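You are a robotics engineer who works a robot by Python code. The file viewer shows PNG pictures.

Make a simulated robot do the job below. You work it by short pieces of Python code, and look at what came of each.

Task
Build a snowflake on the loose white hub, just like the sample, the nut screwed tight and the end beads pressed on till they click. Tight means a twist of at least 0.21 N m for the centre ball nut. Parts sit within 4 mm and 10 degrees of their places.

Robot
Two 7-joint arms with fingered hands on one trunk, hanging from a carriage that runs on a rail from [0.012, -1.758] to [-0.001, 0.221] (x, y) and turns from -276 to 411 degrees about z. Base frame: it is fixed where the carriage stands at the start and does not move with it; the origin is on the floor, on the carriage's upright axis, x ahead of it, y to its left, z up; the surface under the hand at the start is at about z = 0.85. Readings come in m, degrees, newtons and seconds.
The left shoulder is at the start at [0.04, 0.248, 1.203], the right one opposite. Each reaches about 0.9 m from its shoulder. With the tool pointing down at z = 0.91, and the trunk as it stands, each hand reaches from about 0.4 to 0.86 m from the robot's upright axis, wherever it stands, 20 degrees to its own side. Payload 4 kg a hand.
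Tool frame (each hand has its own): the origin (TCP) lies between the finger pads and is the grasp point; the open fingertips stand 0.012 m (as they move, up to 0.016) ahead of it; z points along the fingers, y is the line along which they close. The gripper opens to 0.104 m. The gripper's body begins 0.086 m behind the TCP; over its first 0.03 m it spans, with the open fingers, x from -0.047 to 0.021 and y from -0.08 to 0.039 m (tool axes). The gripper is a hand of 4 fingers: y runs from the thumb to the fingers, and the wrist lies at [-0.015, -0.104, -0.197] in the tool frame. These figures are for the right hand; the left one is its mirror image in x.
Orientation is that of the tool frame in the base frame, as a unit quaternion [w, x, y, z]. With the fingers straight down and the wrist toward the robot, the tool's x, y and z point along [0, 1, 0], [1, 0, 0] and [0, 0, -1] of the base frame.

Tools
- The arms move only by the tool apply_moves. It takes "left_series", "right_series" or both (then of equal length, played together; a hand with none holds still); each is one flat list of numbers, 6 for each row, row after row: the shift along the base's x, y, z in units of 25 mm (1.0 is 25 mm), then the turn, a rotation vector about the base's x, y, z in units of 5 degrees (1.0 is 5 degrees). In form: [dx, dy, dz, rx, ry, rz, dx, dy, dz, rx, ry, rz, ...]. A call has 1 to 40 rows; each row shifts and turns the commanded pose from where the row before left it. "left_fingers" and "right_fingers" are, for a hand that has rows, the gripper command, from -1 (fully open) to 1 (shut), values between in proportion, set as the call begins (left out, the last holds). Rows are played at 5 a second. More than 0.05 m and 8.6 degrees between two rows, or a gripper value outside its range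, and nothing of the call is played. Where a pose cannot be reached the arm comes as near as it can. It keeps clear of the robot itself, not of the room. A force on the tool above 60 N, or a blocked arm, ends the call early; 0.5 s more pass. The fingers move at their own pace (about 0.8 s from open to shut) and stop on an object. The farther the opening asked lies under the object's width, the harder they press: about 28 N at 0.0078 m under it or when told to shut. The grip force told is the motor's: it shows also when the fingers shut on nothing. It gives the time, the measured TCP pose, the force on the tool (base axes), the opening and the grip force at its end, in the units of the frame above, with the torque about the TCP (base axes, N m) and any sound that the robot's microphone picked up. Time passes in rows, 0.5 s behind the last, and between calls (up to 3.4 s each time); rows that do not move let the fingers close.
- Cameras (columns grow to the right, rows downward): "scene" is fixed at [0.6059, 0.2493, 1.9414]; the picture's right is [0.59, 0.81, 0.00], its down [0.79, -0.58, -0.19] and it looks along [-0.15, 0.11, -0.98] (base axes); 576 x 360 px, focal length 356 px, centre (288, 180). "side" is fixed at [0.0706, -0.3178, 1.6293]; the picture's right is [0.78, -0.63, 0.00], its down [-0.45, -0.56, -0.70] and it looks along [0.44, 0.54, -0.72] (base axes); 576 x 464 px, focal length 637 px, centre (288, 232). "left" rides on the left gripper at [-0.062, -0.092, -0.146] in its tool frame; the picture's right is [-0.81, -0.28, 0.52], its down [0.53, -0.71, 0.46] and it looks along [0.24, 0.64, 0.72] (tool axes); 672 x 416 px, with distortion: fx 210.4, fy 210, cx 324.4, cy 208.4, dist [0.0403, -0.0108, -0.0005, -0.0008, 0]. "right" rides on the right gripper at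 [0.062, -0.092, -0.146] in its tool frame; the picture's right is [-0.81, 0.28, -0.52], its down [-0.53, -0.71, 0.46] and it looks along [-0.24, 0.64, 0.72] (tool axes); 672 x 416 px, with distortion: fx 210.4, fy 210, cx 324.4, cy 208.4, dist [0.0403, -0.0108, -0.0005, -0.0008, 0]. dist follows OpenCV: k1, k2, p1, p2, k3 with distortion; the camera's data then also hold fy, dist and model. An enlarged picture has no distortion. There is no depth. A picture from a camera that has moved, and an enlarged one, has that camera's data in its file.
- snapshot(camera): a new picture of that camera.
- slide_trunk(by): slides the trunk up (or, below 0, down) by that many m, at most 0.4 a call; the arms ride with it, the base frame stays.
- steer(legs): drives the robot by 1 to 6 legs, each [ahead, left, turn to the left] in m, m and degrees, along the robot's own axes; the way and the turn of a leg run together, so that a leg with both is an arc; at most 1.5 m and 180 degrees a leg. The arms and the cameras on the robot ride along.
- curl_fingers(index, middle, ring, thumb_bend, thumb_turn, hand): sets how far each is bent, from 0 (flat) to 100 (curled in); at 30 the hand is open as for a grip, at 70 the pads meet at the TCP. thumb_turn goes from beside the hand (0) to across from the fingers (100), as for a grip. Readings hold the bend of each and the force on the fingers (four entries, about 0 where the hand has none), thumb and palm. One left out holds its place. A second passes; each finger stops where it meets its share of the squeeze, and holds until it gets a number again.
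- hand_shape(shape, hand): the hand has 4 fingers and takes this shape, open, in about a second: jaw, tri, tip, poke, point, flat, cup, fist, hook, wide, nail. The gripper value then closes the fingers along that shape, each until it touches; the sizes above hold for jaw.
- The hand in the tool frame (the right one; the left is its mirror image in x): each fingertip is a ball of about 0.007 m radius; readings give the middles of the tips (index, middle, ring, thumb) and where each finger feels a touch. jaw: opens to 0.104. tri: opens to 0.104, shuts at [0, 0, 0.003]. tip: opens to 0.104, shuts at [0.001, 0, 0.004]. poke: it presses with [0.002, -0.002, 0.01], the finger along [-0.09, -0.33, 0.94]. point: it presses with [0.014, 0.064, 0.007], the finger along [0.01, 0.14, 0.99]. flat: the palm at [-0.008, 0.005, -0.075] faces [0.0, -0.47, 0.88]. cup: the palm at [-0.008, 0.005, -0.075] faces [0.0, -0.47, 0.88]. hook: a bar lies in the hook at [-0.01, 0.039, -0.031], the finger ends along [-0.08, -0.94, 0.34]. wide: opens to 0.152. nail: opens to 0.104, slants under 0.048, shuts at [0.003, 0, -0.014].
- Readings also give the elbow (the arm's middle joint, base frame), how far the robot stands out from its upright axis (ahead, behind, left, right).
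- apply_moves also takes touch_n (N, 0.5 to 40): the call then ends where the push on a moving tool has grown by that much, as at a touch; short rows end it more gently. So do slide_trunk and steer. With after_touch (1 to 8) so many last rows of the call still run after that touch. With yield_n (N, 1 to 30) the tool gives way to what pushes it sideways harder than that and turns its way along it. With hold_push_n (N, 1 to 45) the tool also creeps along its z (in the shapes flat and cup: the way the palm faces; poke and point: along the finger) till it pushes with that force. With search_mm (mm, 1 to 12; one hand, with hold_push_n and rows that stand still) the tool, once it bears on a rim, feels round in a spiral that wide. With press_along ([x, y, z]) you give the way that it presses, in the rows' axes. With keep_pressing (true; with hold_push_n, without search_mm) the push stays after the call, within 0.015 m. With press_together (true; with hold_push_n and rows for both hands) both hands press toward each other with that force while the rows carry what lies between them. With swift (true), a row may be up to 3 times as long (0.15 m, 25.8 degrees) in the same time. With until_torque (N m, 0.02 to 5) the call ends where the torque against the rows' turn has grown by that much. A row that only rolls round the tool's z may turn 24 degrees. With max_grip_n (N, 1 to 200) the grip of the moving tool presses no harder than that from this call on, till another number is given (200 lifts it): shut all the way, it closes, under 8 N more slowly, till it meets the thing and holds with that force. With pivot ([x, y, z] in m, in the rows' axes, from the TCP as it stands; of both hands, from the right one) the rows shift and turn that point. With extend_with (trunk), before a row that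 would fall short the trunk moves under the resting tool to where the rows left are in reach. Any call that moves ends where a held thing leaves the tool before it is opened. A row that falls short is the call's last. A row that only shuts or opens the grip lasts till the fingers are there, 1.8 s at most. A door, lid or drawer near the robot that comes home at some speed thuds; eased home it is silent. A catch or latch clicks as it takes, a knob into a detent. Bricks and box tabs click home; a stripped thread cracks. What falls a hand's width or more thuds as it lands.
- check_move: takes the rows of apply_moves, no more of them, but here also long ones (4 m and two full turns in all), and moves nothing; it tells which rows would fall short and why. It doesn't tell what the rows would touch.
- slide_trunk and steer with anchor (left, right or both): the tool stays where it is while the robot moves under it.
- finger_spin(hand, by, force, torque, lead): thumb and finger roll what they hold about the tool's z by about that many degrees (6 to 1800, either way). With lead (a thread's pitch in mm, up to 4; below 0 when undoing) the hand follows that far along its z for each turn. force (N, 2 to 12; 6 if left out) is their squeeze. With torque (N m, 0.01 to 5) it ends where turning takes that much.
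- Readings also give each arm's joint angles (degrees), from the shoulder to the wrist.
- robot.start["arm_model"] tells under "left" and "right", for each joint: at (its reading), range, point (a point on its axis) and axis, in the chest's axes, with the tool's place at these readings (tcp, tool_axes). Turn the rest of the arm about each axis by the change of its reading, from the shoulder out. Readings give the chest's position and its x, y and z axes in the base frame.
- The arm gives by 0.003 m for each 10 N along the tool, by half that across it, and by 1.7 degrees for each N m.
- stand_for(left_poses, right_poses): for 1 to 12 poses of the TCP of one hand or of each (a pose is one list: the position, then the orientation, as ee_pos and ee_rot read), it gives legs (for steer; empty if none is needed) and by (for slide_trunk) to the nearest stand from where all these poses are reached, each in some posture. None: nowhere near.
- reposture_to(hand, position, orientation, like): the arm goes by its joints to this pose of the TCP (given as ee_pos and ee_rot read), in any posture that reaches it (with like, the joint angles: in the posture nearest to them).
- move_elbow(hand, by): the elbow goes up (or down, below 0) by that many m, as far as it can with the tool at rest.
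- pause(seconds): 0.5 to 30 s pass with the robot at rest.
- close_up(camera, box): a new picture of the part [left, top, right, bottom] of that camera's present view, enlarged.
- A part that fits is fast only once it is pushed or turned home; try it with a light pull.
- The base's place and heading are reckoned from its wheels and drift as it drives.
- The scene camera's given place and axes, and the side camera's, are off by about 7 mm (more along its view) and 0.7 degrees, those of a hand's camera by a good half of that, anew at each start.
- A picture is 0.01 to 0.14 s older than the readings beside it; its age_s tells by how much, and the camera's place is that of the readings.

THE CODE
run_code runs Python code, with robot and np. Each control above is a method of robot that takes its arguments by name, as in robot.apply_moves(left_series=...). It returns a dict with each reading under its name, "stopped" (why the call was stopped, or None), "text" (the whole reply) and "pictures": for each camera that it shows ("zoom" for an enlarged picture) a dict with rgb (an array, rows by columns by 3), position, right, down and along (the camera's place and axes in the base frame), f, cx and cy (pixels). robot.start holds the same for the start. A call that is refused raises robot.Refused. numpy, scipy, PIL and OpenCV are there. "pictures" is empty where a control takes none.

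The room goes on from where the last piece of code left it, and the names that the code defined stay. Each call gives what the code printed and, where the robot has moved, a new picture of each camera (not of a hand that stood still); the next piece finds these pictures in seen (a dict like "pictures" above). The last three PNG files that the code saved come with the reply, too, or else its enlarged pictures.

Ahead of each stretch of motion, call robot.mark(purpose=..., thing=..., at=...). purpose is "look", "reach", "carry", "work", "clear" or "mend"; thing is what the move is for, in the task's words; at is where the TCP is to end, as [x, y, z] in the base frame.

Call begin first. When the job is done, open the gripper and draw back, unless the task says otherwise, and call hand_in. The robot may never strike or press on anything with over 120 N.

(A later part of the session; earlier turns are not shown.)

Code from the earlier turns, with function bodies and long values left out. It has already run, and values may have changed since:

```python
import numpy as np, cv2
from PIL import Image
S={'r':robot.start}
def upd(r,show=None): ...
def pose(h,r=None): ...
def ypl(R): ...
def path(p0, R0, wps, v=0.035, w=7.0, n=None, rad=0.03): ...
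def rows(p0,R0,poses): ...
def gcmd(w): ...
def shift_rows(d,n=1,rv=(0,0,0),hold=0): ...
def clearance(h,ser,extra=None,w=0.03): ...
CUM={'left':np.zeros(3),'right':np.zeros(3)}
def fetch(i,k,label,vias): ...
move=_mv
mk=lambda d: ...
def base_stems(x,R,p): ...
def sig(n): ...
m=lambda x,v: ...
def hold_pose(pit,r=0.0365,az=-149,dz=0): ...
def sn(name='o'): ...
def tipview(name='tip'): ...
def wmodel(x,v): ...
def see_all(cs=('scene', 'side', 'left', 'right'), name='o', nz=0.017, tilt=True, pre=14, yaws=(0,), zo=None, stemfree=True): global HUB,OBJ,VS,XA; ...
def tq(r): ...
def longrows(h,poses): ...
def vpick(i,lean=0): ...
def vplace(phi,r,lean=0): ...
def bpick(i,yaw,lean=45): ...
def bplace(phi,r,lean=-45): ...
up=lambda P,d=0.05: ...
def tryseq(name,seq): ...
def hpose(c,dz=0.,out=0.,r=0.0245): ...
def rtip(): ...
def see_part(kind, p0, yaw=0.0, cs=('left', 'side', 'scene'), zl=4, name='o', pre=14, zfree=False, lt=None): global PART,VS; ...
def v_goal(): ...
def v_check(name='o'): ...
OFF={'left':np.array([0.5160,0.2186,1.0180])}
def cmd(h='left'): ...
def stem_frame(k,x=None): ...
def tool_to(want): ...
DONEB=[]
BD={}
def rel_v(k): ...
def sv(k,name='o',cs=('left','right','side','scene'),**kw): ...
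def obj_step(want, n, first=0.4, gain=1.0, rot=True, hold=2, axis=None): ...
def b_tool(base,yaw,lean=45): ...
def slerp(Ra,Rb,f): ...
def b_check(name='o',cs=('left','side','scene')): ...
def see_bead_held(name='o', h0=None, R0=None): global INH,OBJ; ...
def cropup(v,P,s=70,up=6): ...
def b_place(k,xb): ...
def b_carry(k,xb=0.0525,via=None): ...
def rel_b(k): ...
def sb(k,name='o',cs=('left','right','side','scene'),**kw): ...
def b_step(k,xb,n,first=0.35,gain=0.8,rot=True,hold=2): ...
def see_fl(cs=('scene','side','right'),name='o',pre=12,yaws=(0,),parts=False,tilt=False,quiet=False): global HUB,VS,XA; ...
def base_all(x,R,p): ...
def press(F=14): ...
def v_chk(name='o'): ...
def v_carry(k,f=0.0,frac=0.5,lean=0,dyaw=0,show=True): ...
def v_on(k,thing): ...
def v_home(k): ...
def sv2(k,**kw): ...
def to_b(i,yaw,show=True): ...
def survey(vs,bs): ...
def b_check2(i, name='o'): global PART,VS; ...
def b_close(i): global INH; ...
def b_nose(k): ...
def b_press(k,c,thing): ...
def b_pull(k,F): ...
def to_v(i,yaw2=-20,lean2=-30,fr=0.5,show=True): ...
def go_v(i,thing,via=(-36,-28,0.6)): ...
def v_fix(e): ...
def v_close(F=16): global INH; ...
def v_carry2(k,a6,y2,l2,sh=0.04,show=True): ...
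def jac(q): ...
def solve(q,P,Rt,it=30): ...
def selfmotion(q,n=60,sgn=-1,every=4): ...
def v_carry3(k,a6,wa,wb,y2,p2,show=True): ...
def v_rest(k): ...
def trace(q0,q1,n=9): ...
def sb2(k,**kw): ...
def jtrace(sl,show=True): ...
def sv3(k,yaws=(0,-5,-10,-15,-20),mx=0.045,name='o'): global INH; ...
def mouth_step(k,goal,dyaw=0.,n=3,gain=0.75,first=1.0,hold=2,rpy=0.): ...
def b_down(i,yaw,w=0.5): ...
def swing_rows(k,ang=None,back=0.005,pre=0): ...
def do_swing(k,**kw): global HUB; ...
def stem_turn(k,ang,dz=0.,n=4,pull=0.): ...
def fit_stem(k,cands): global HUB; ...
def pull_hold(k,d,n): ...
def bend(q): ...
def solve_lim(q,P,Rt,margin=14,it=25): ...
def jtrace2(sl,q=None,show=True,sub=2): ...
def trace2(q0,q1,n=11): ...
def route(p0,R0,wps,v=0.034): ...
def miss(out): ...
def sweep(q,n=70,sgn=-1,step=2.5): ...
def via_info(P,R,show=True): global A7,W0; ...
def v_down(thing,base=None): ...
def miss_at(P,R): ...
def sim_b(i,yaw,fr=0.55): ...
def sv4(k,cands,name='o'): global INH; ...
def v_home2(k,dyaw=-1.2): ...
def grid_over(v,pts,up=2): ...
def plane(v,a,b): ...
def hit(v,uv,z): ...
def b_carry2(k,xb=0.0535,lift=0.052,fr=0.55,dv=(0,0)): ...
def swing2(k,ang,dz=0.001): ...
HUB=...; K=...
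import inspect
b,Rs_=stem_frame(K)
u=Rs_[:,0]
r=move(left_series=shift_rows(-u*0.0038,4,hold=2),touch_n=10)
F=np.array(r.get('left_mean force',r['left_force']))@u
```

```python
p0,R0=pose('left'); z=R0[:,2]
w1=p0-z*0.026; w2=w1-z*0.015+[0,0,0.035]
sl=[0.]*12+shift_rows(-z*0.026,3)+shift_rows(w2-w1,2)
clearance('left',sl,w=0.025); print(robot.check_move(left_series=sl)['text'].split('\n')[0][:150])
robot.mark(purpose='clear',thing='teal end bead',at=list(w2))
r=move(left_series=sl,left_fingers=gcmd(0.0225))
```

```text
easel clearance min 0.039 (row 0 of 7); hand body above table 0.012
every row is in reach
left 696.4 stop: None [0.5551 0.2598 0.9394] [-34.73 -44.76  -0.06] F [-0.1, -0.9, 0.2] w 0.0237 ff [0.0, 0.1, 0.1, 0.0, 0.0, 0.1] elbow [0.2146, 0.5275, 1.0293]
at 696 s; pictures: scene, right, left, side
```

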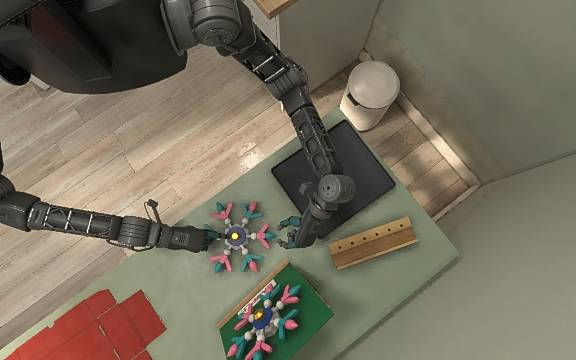

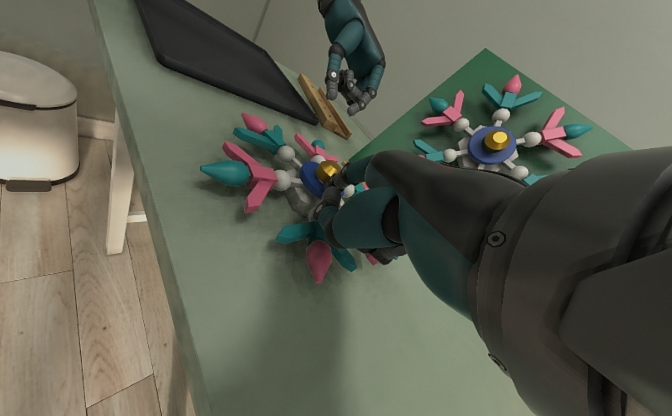

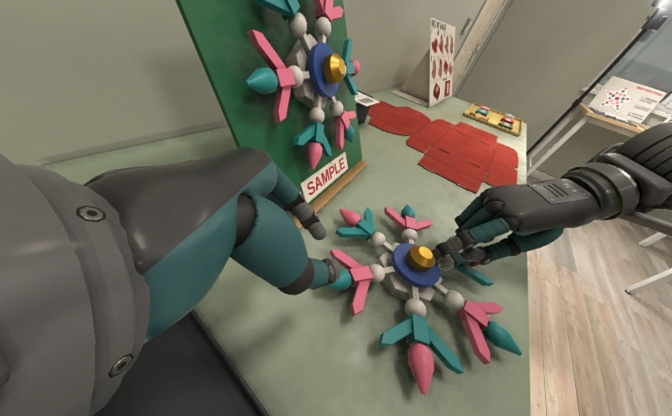

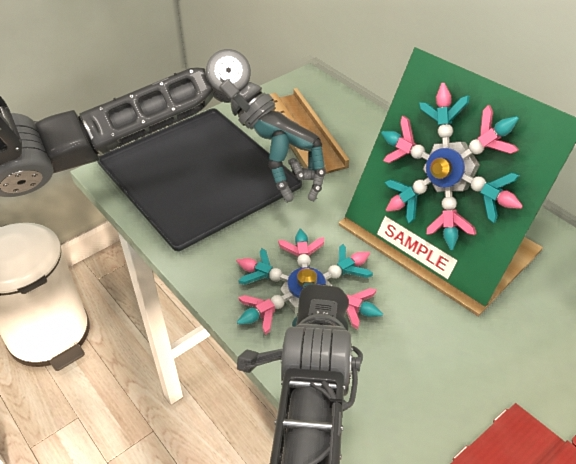

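```python
see_fl(parts=True,cs=('scene','side','left'),name='o')
pr,Rr=pose('right'); pl,Rl=pose('left')
wr=np.array([0.42,-0.12,1.02]); wl=np.array([0.50,0.40,1.03])
sr=rows(pr,Rr,path(pr,Rr,[(pr+[0,0,0.055],Rr),(wr,Rr)],v=0.028,w=8.0,rad=0.015))
n=len(sr)//6
sl=shift_rows(wl-pl,n)
print(n, np.round(np.array(sr).reshape(-1,6)[:,:3]*25,1))
clearance('right',sr,w=0.03); clearance('left',sl,w=0.104)
print(robot.check_move(left_series=sl,right_series=sr)['text'][:400])
```

```text
hub [0.4779 0.15   0.8692] [114.09   0.     0.  ] 
  yaw [ 0.7  0.6 -1.2  1.   1.3  1.2] droop [-0.1 -0.2 -0.5  0.1 -0.3 -0.2] lift [-0.  -0.1 -0.3  0.1 -0.2 -0.1]
  V {4: np.float64(21.3), 3: np.float64(21.5), 2: np.float64(21.3), 1: np.float64(21.6), 0: np.float64(21.4), 5: np.float64(21.2)} bead {4: np.float64(35.1), 3: np.float64(35.2), 2: np.float64(33.9), 1: np.float64(35.3), 0: np.float64(35.3), 5: np.float64(35.1)}
12 [[ -0.    0.   10.7]
 [  0.    0.   21.3]
 [ -0.3  -5.2  23.3]
 [ -1.2 -22.   12.6]
 [ -1.3 -23.9  11.3]
 [ -1.3 -23.9  11.3]
 [ -1.3 -23.9  11.3]
 [ -1.3 -23.9  11.3]
 [ -1.3 -23.9  11.3]
 [ -1.3 -23.9  11.3]
 [ -1.  -19.1   9. ]
 [ -0.5  -9.6   4.5]]
 easel clearance min 0.162 (row 0 of 12); hand body above table 0.046
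 easel clearance min 0.059 (row 0 of 12); hand body above table 0.083
every row is in reach
left fingertips at the last pose, as now bent (base frame): [[0.514, 0.388, 1.028], [0.52, 0.436, 1.058], [0.527, 0.451, 1.052], [0.483, 0.409, 1.028]]
right fingertips at the last pose, as now bent (base frame): [[0.451, -0.072, 1.024], [0.409, -0.144, 1.064], [0.417, -0.157, 1.07], [0.421, -0.094, 1.043]]
at 696 s; pictures: scene, side, o.png
```

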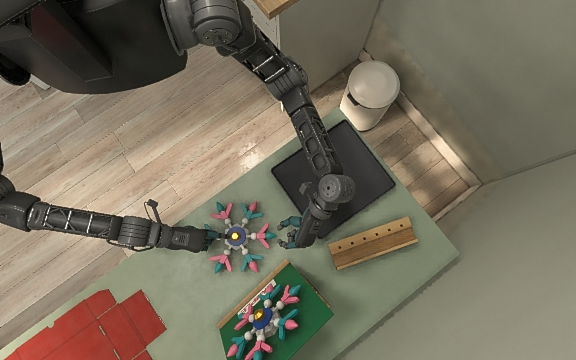

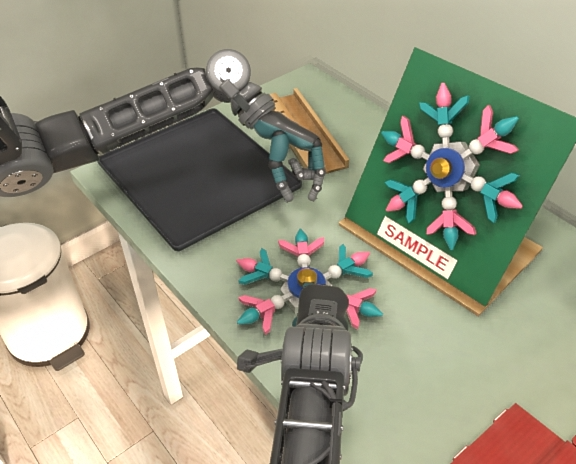

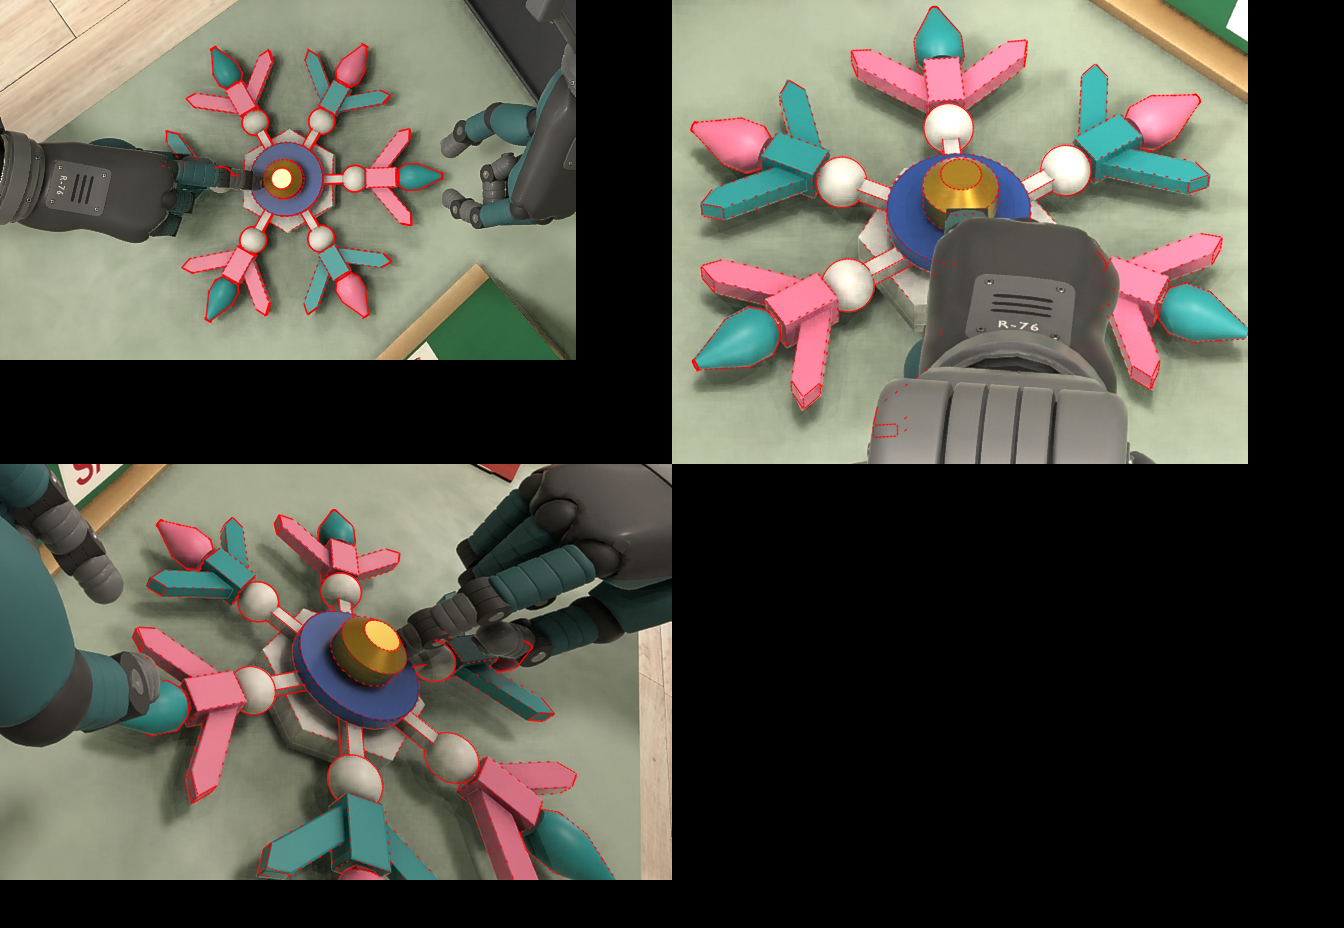

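```python
back=-np.array([np.cos(np.radians(55)),np.sin(np.radians(55)),0])
sr=rows(pr,Rr,path(pr,Rr,[(pr+back*0.008+[0,0,0.06],Rr),(wr,Rr)],v=0.028,w=8.0,rad=0.015))
n=len(sr)//6; sl=shift_rows(wl-pl,n)
print(robot.check_move(left_series=sl,right_series=sr)['text'].split('\n')[0])
robot.mark(purpose='clear',thing='snowflake',at=list(wr))
r=move(left_series=sl,right_series=sr,left_fingers=-1)
print(r['right_shape'],r['right_bend'],r['right_width'],r['left_width'])
```

```text
every row is in reach
left 699.9 stop: None [0.5006 0.4001 1.0311] [-34.71 -44.85   0.01] F [0.0, 0.0, 0.4] w 0.104 ff [0.0, 0.0, 0.0, 0.0, 0.0, 0.0] elbow [0.1643, 0.5978, 1.0592]
right 699.9 stop: None [ 0.4181 -0.1224  1.01  ] [ 43.26  -0.1  -12.81] F [0.8, -0.4, -1.1] w 0.096 ff [0.0, 0.0, 0.0, 0.1, 0.1, 0.1] elbow [-0.0077, -0.3496, 1.2229]
point [29.0, 100.0, 100.0, 98.0, 87.0] 0.096 0.104
at 700 s; pictures: scene, right, left, side
```

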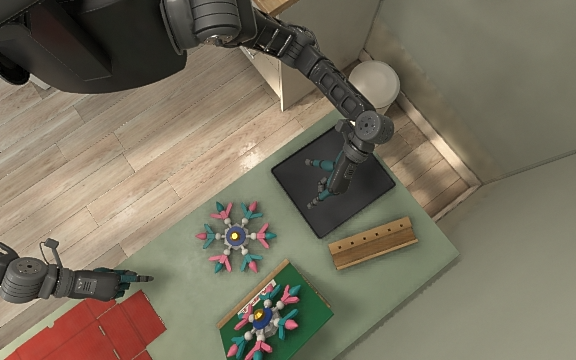

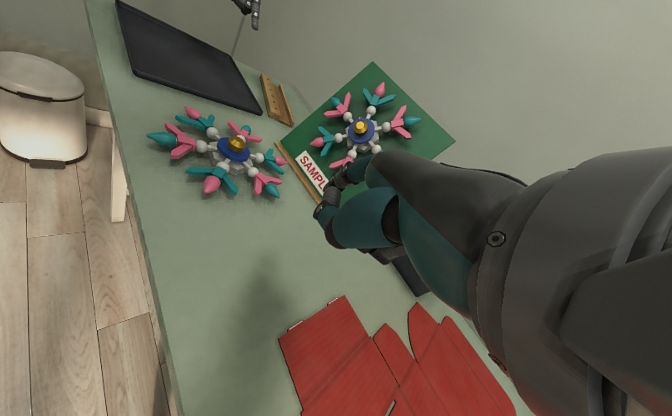

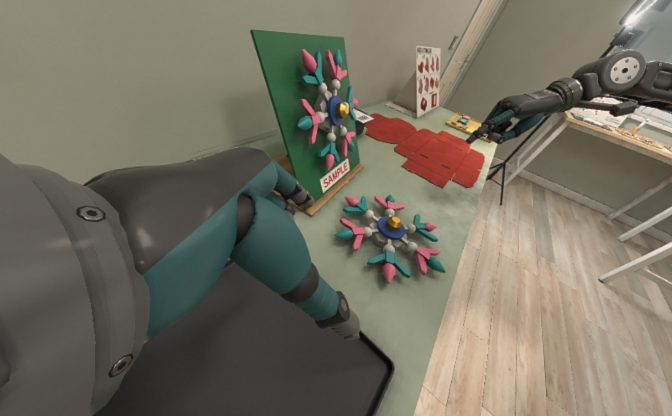

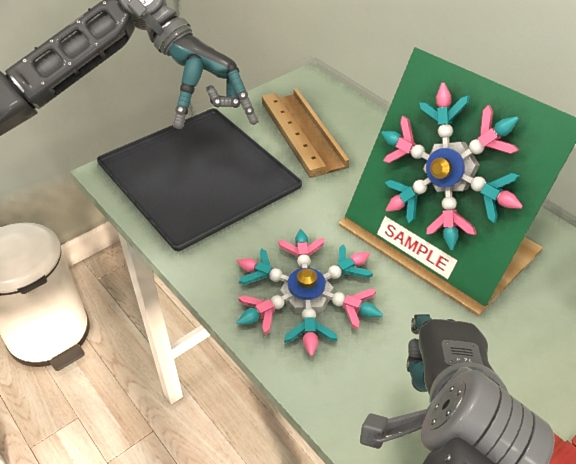

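```python
BD[2]=0.0352
see_fl(parts=True,tilt=True,cs=('scene','side','left','right'),name='o')
print('hub from its start: %.1f mm'%(np.linalg.norm(HUB[0][:2]-[0.5025,0.1787])*1000))
a=robot.close_up(camera='side',box=[225,215,395,365])['pictures']['zoom']['rgb']
b=robot.close_up(camera='side',box=[355,75,555,255])['pictures']['zoom']['rgb']
W=a.shape[1]+b.shape[1]; H=max(a.shape[0],b.shape[0]); im=np.zeros((H,W,3),np.uint8); im[:a.shape[0],:a.shape[1]]=a; im[:b.shape[0],a.shape[1]:]=b
Image.fromarray(im).save('cmp.png')
s0=robot.start['pictures']; 
top=np.hstack([s0['scene']['rgb'],robot.snapshot(camera='scene')['pictures']['scene']['rgb']])
bot=np.hstack([s0['side']['rgb'],robot.snapshot(camera='side')['pictures']['side']['rgb']])
Image.fromarray(np.vstack([top,bot])).save('start_end.png')
```

```text
hub [0.4775 0.1495 0.869 ] [113.78   0.01  -0.08] 
  yaw [ 0.9  0.8 -0.9  1.2  1.5  1.3] droop [-0.2 -0.4 -0.3 -0.1 -0.1 -0.2] lift [ 0.  -0.2  0.1 -0.2 -0.2 -0.3]
  V {4: np.float64(21.3), 3: np.float64(21.7), 2: np.float64(21.6), 1: np.float64(21.5), 0: np.float64(21.3), 5: np.float64(21.1)} bead {4: np.float64(35.1), 3: np.float64(35.3), 2: np.float64(35.0), 1: np.float64(35.4), 0: np.float64(35.2), 5: np.float64(35.0)}
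hub from its start: 38.4 mm
at 700 s; pictures: o.png, cmp.png, start_end.png
```

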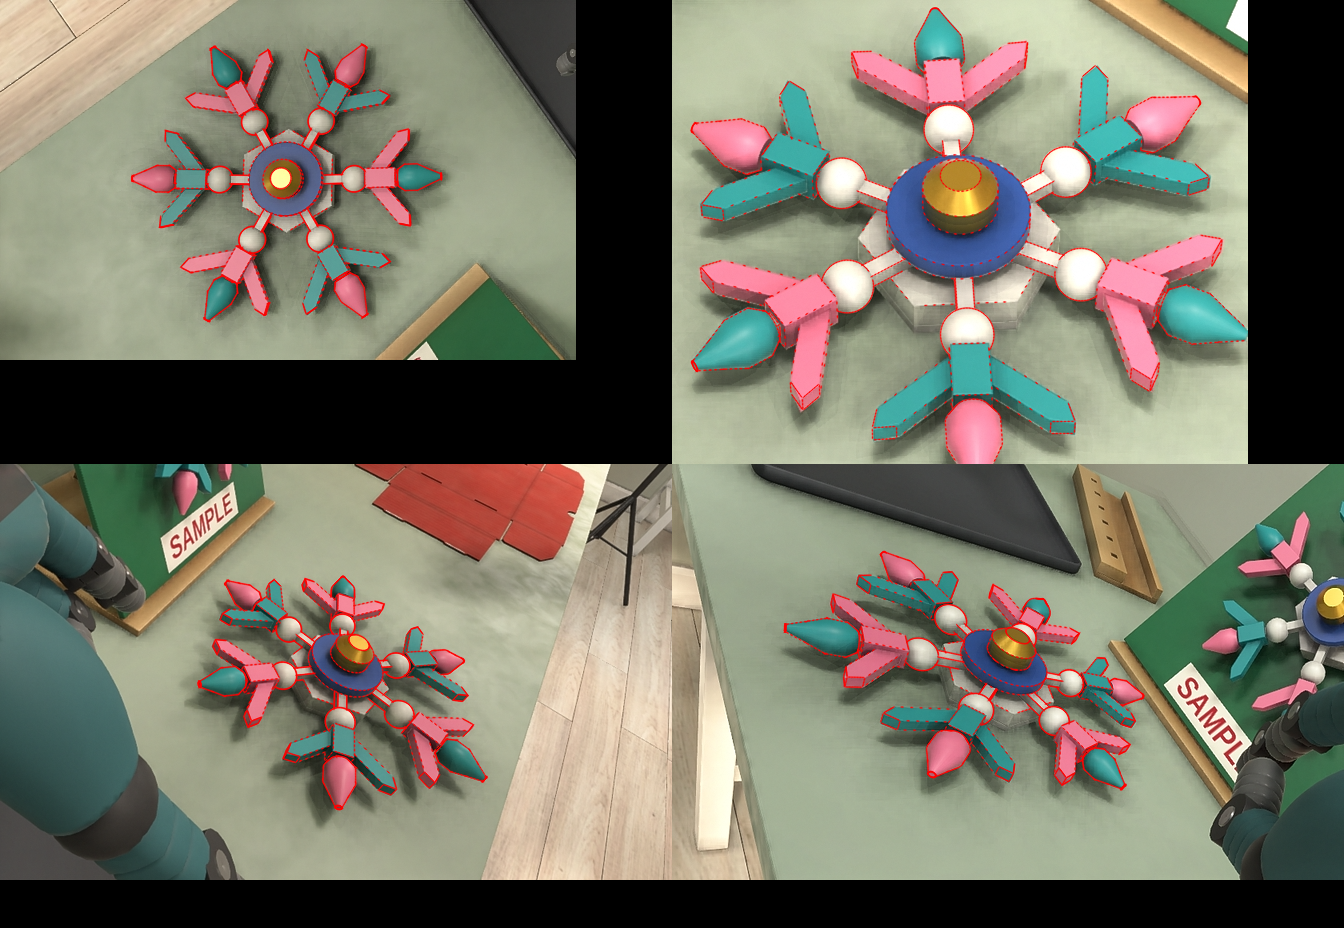

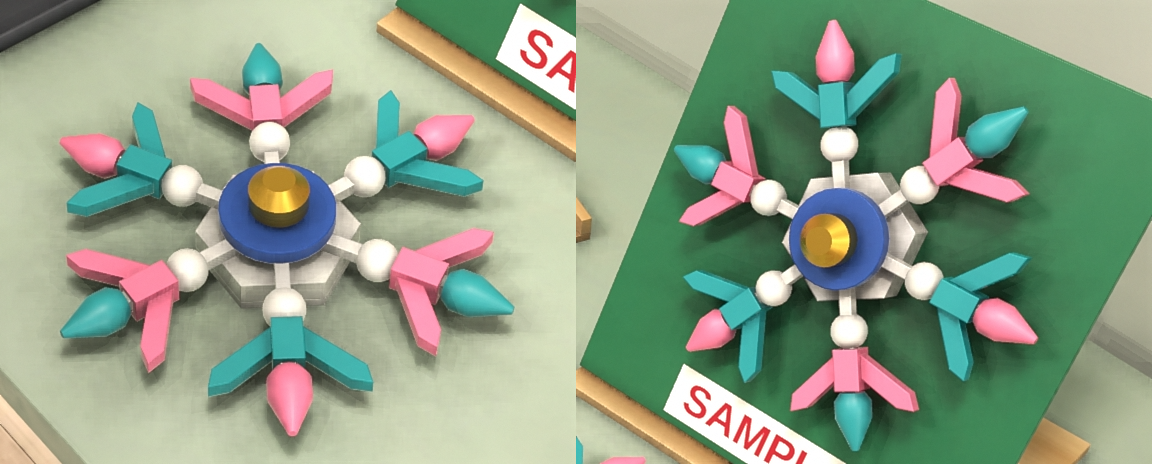

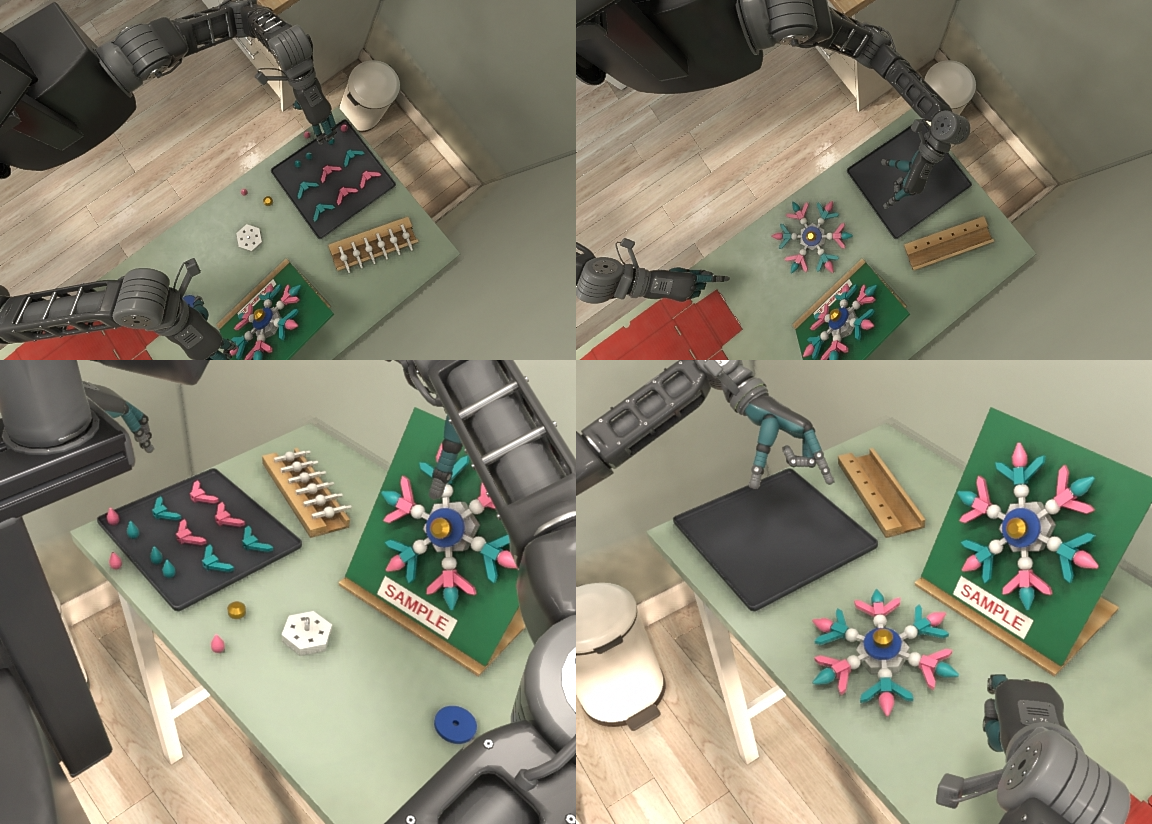

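```python
robot.mark(purpose='clear',thing='snowflake',at=list(pose('right')[0]))
r=robot.hand_shape(shape='jaw',hand='right'); upd(r)
print(r['stopped'],r['right_width'],r['left_width'],r['right_finger forces'],r['left_finger forces'],[l for l in r['text'].split('\n') if 'heard' in l])
```

```text
None 0.0967 0.104 [0.1, 0.0, 0.0, 0.0, 0.1, 0.0] [0.1, 0.0, 0.0, 0.1, 0.0, 0.0] []
at 701 s; pictures: scene, side
```

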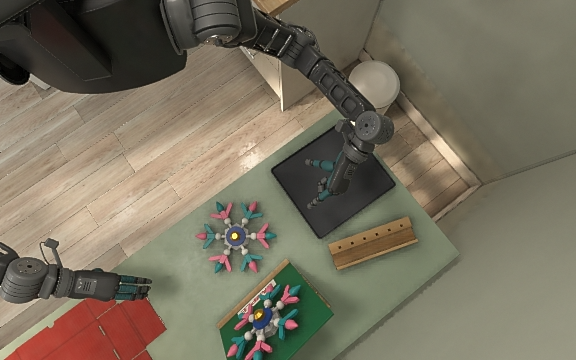

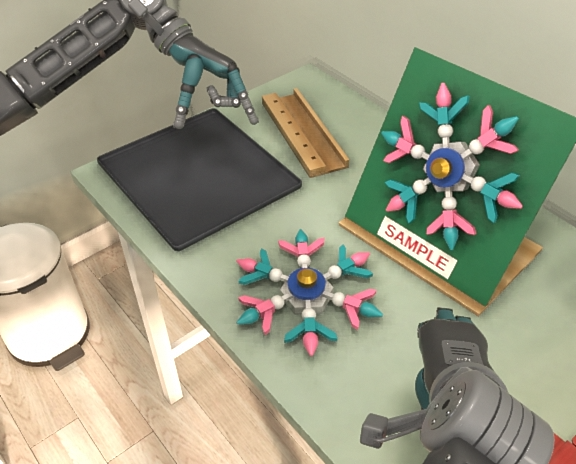

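Request:
hand_in()

```text
Handed in.
```

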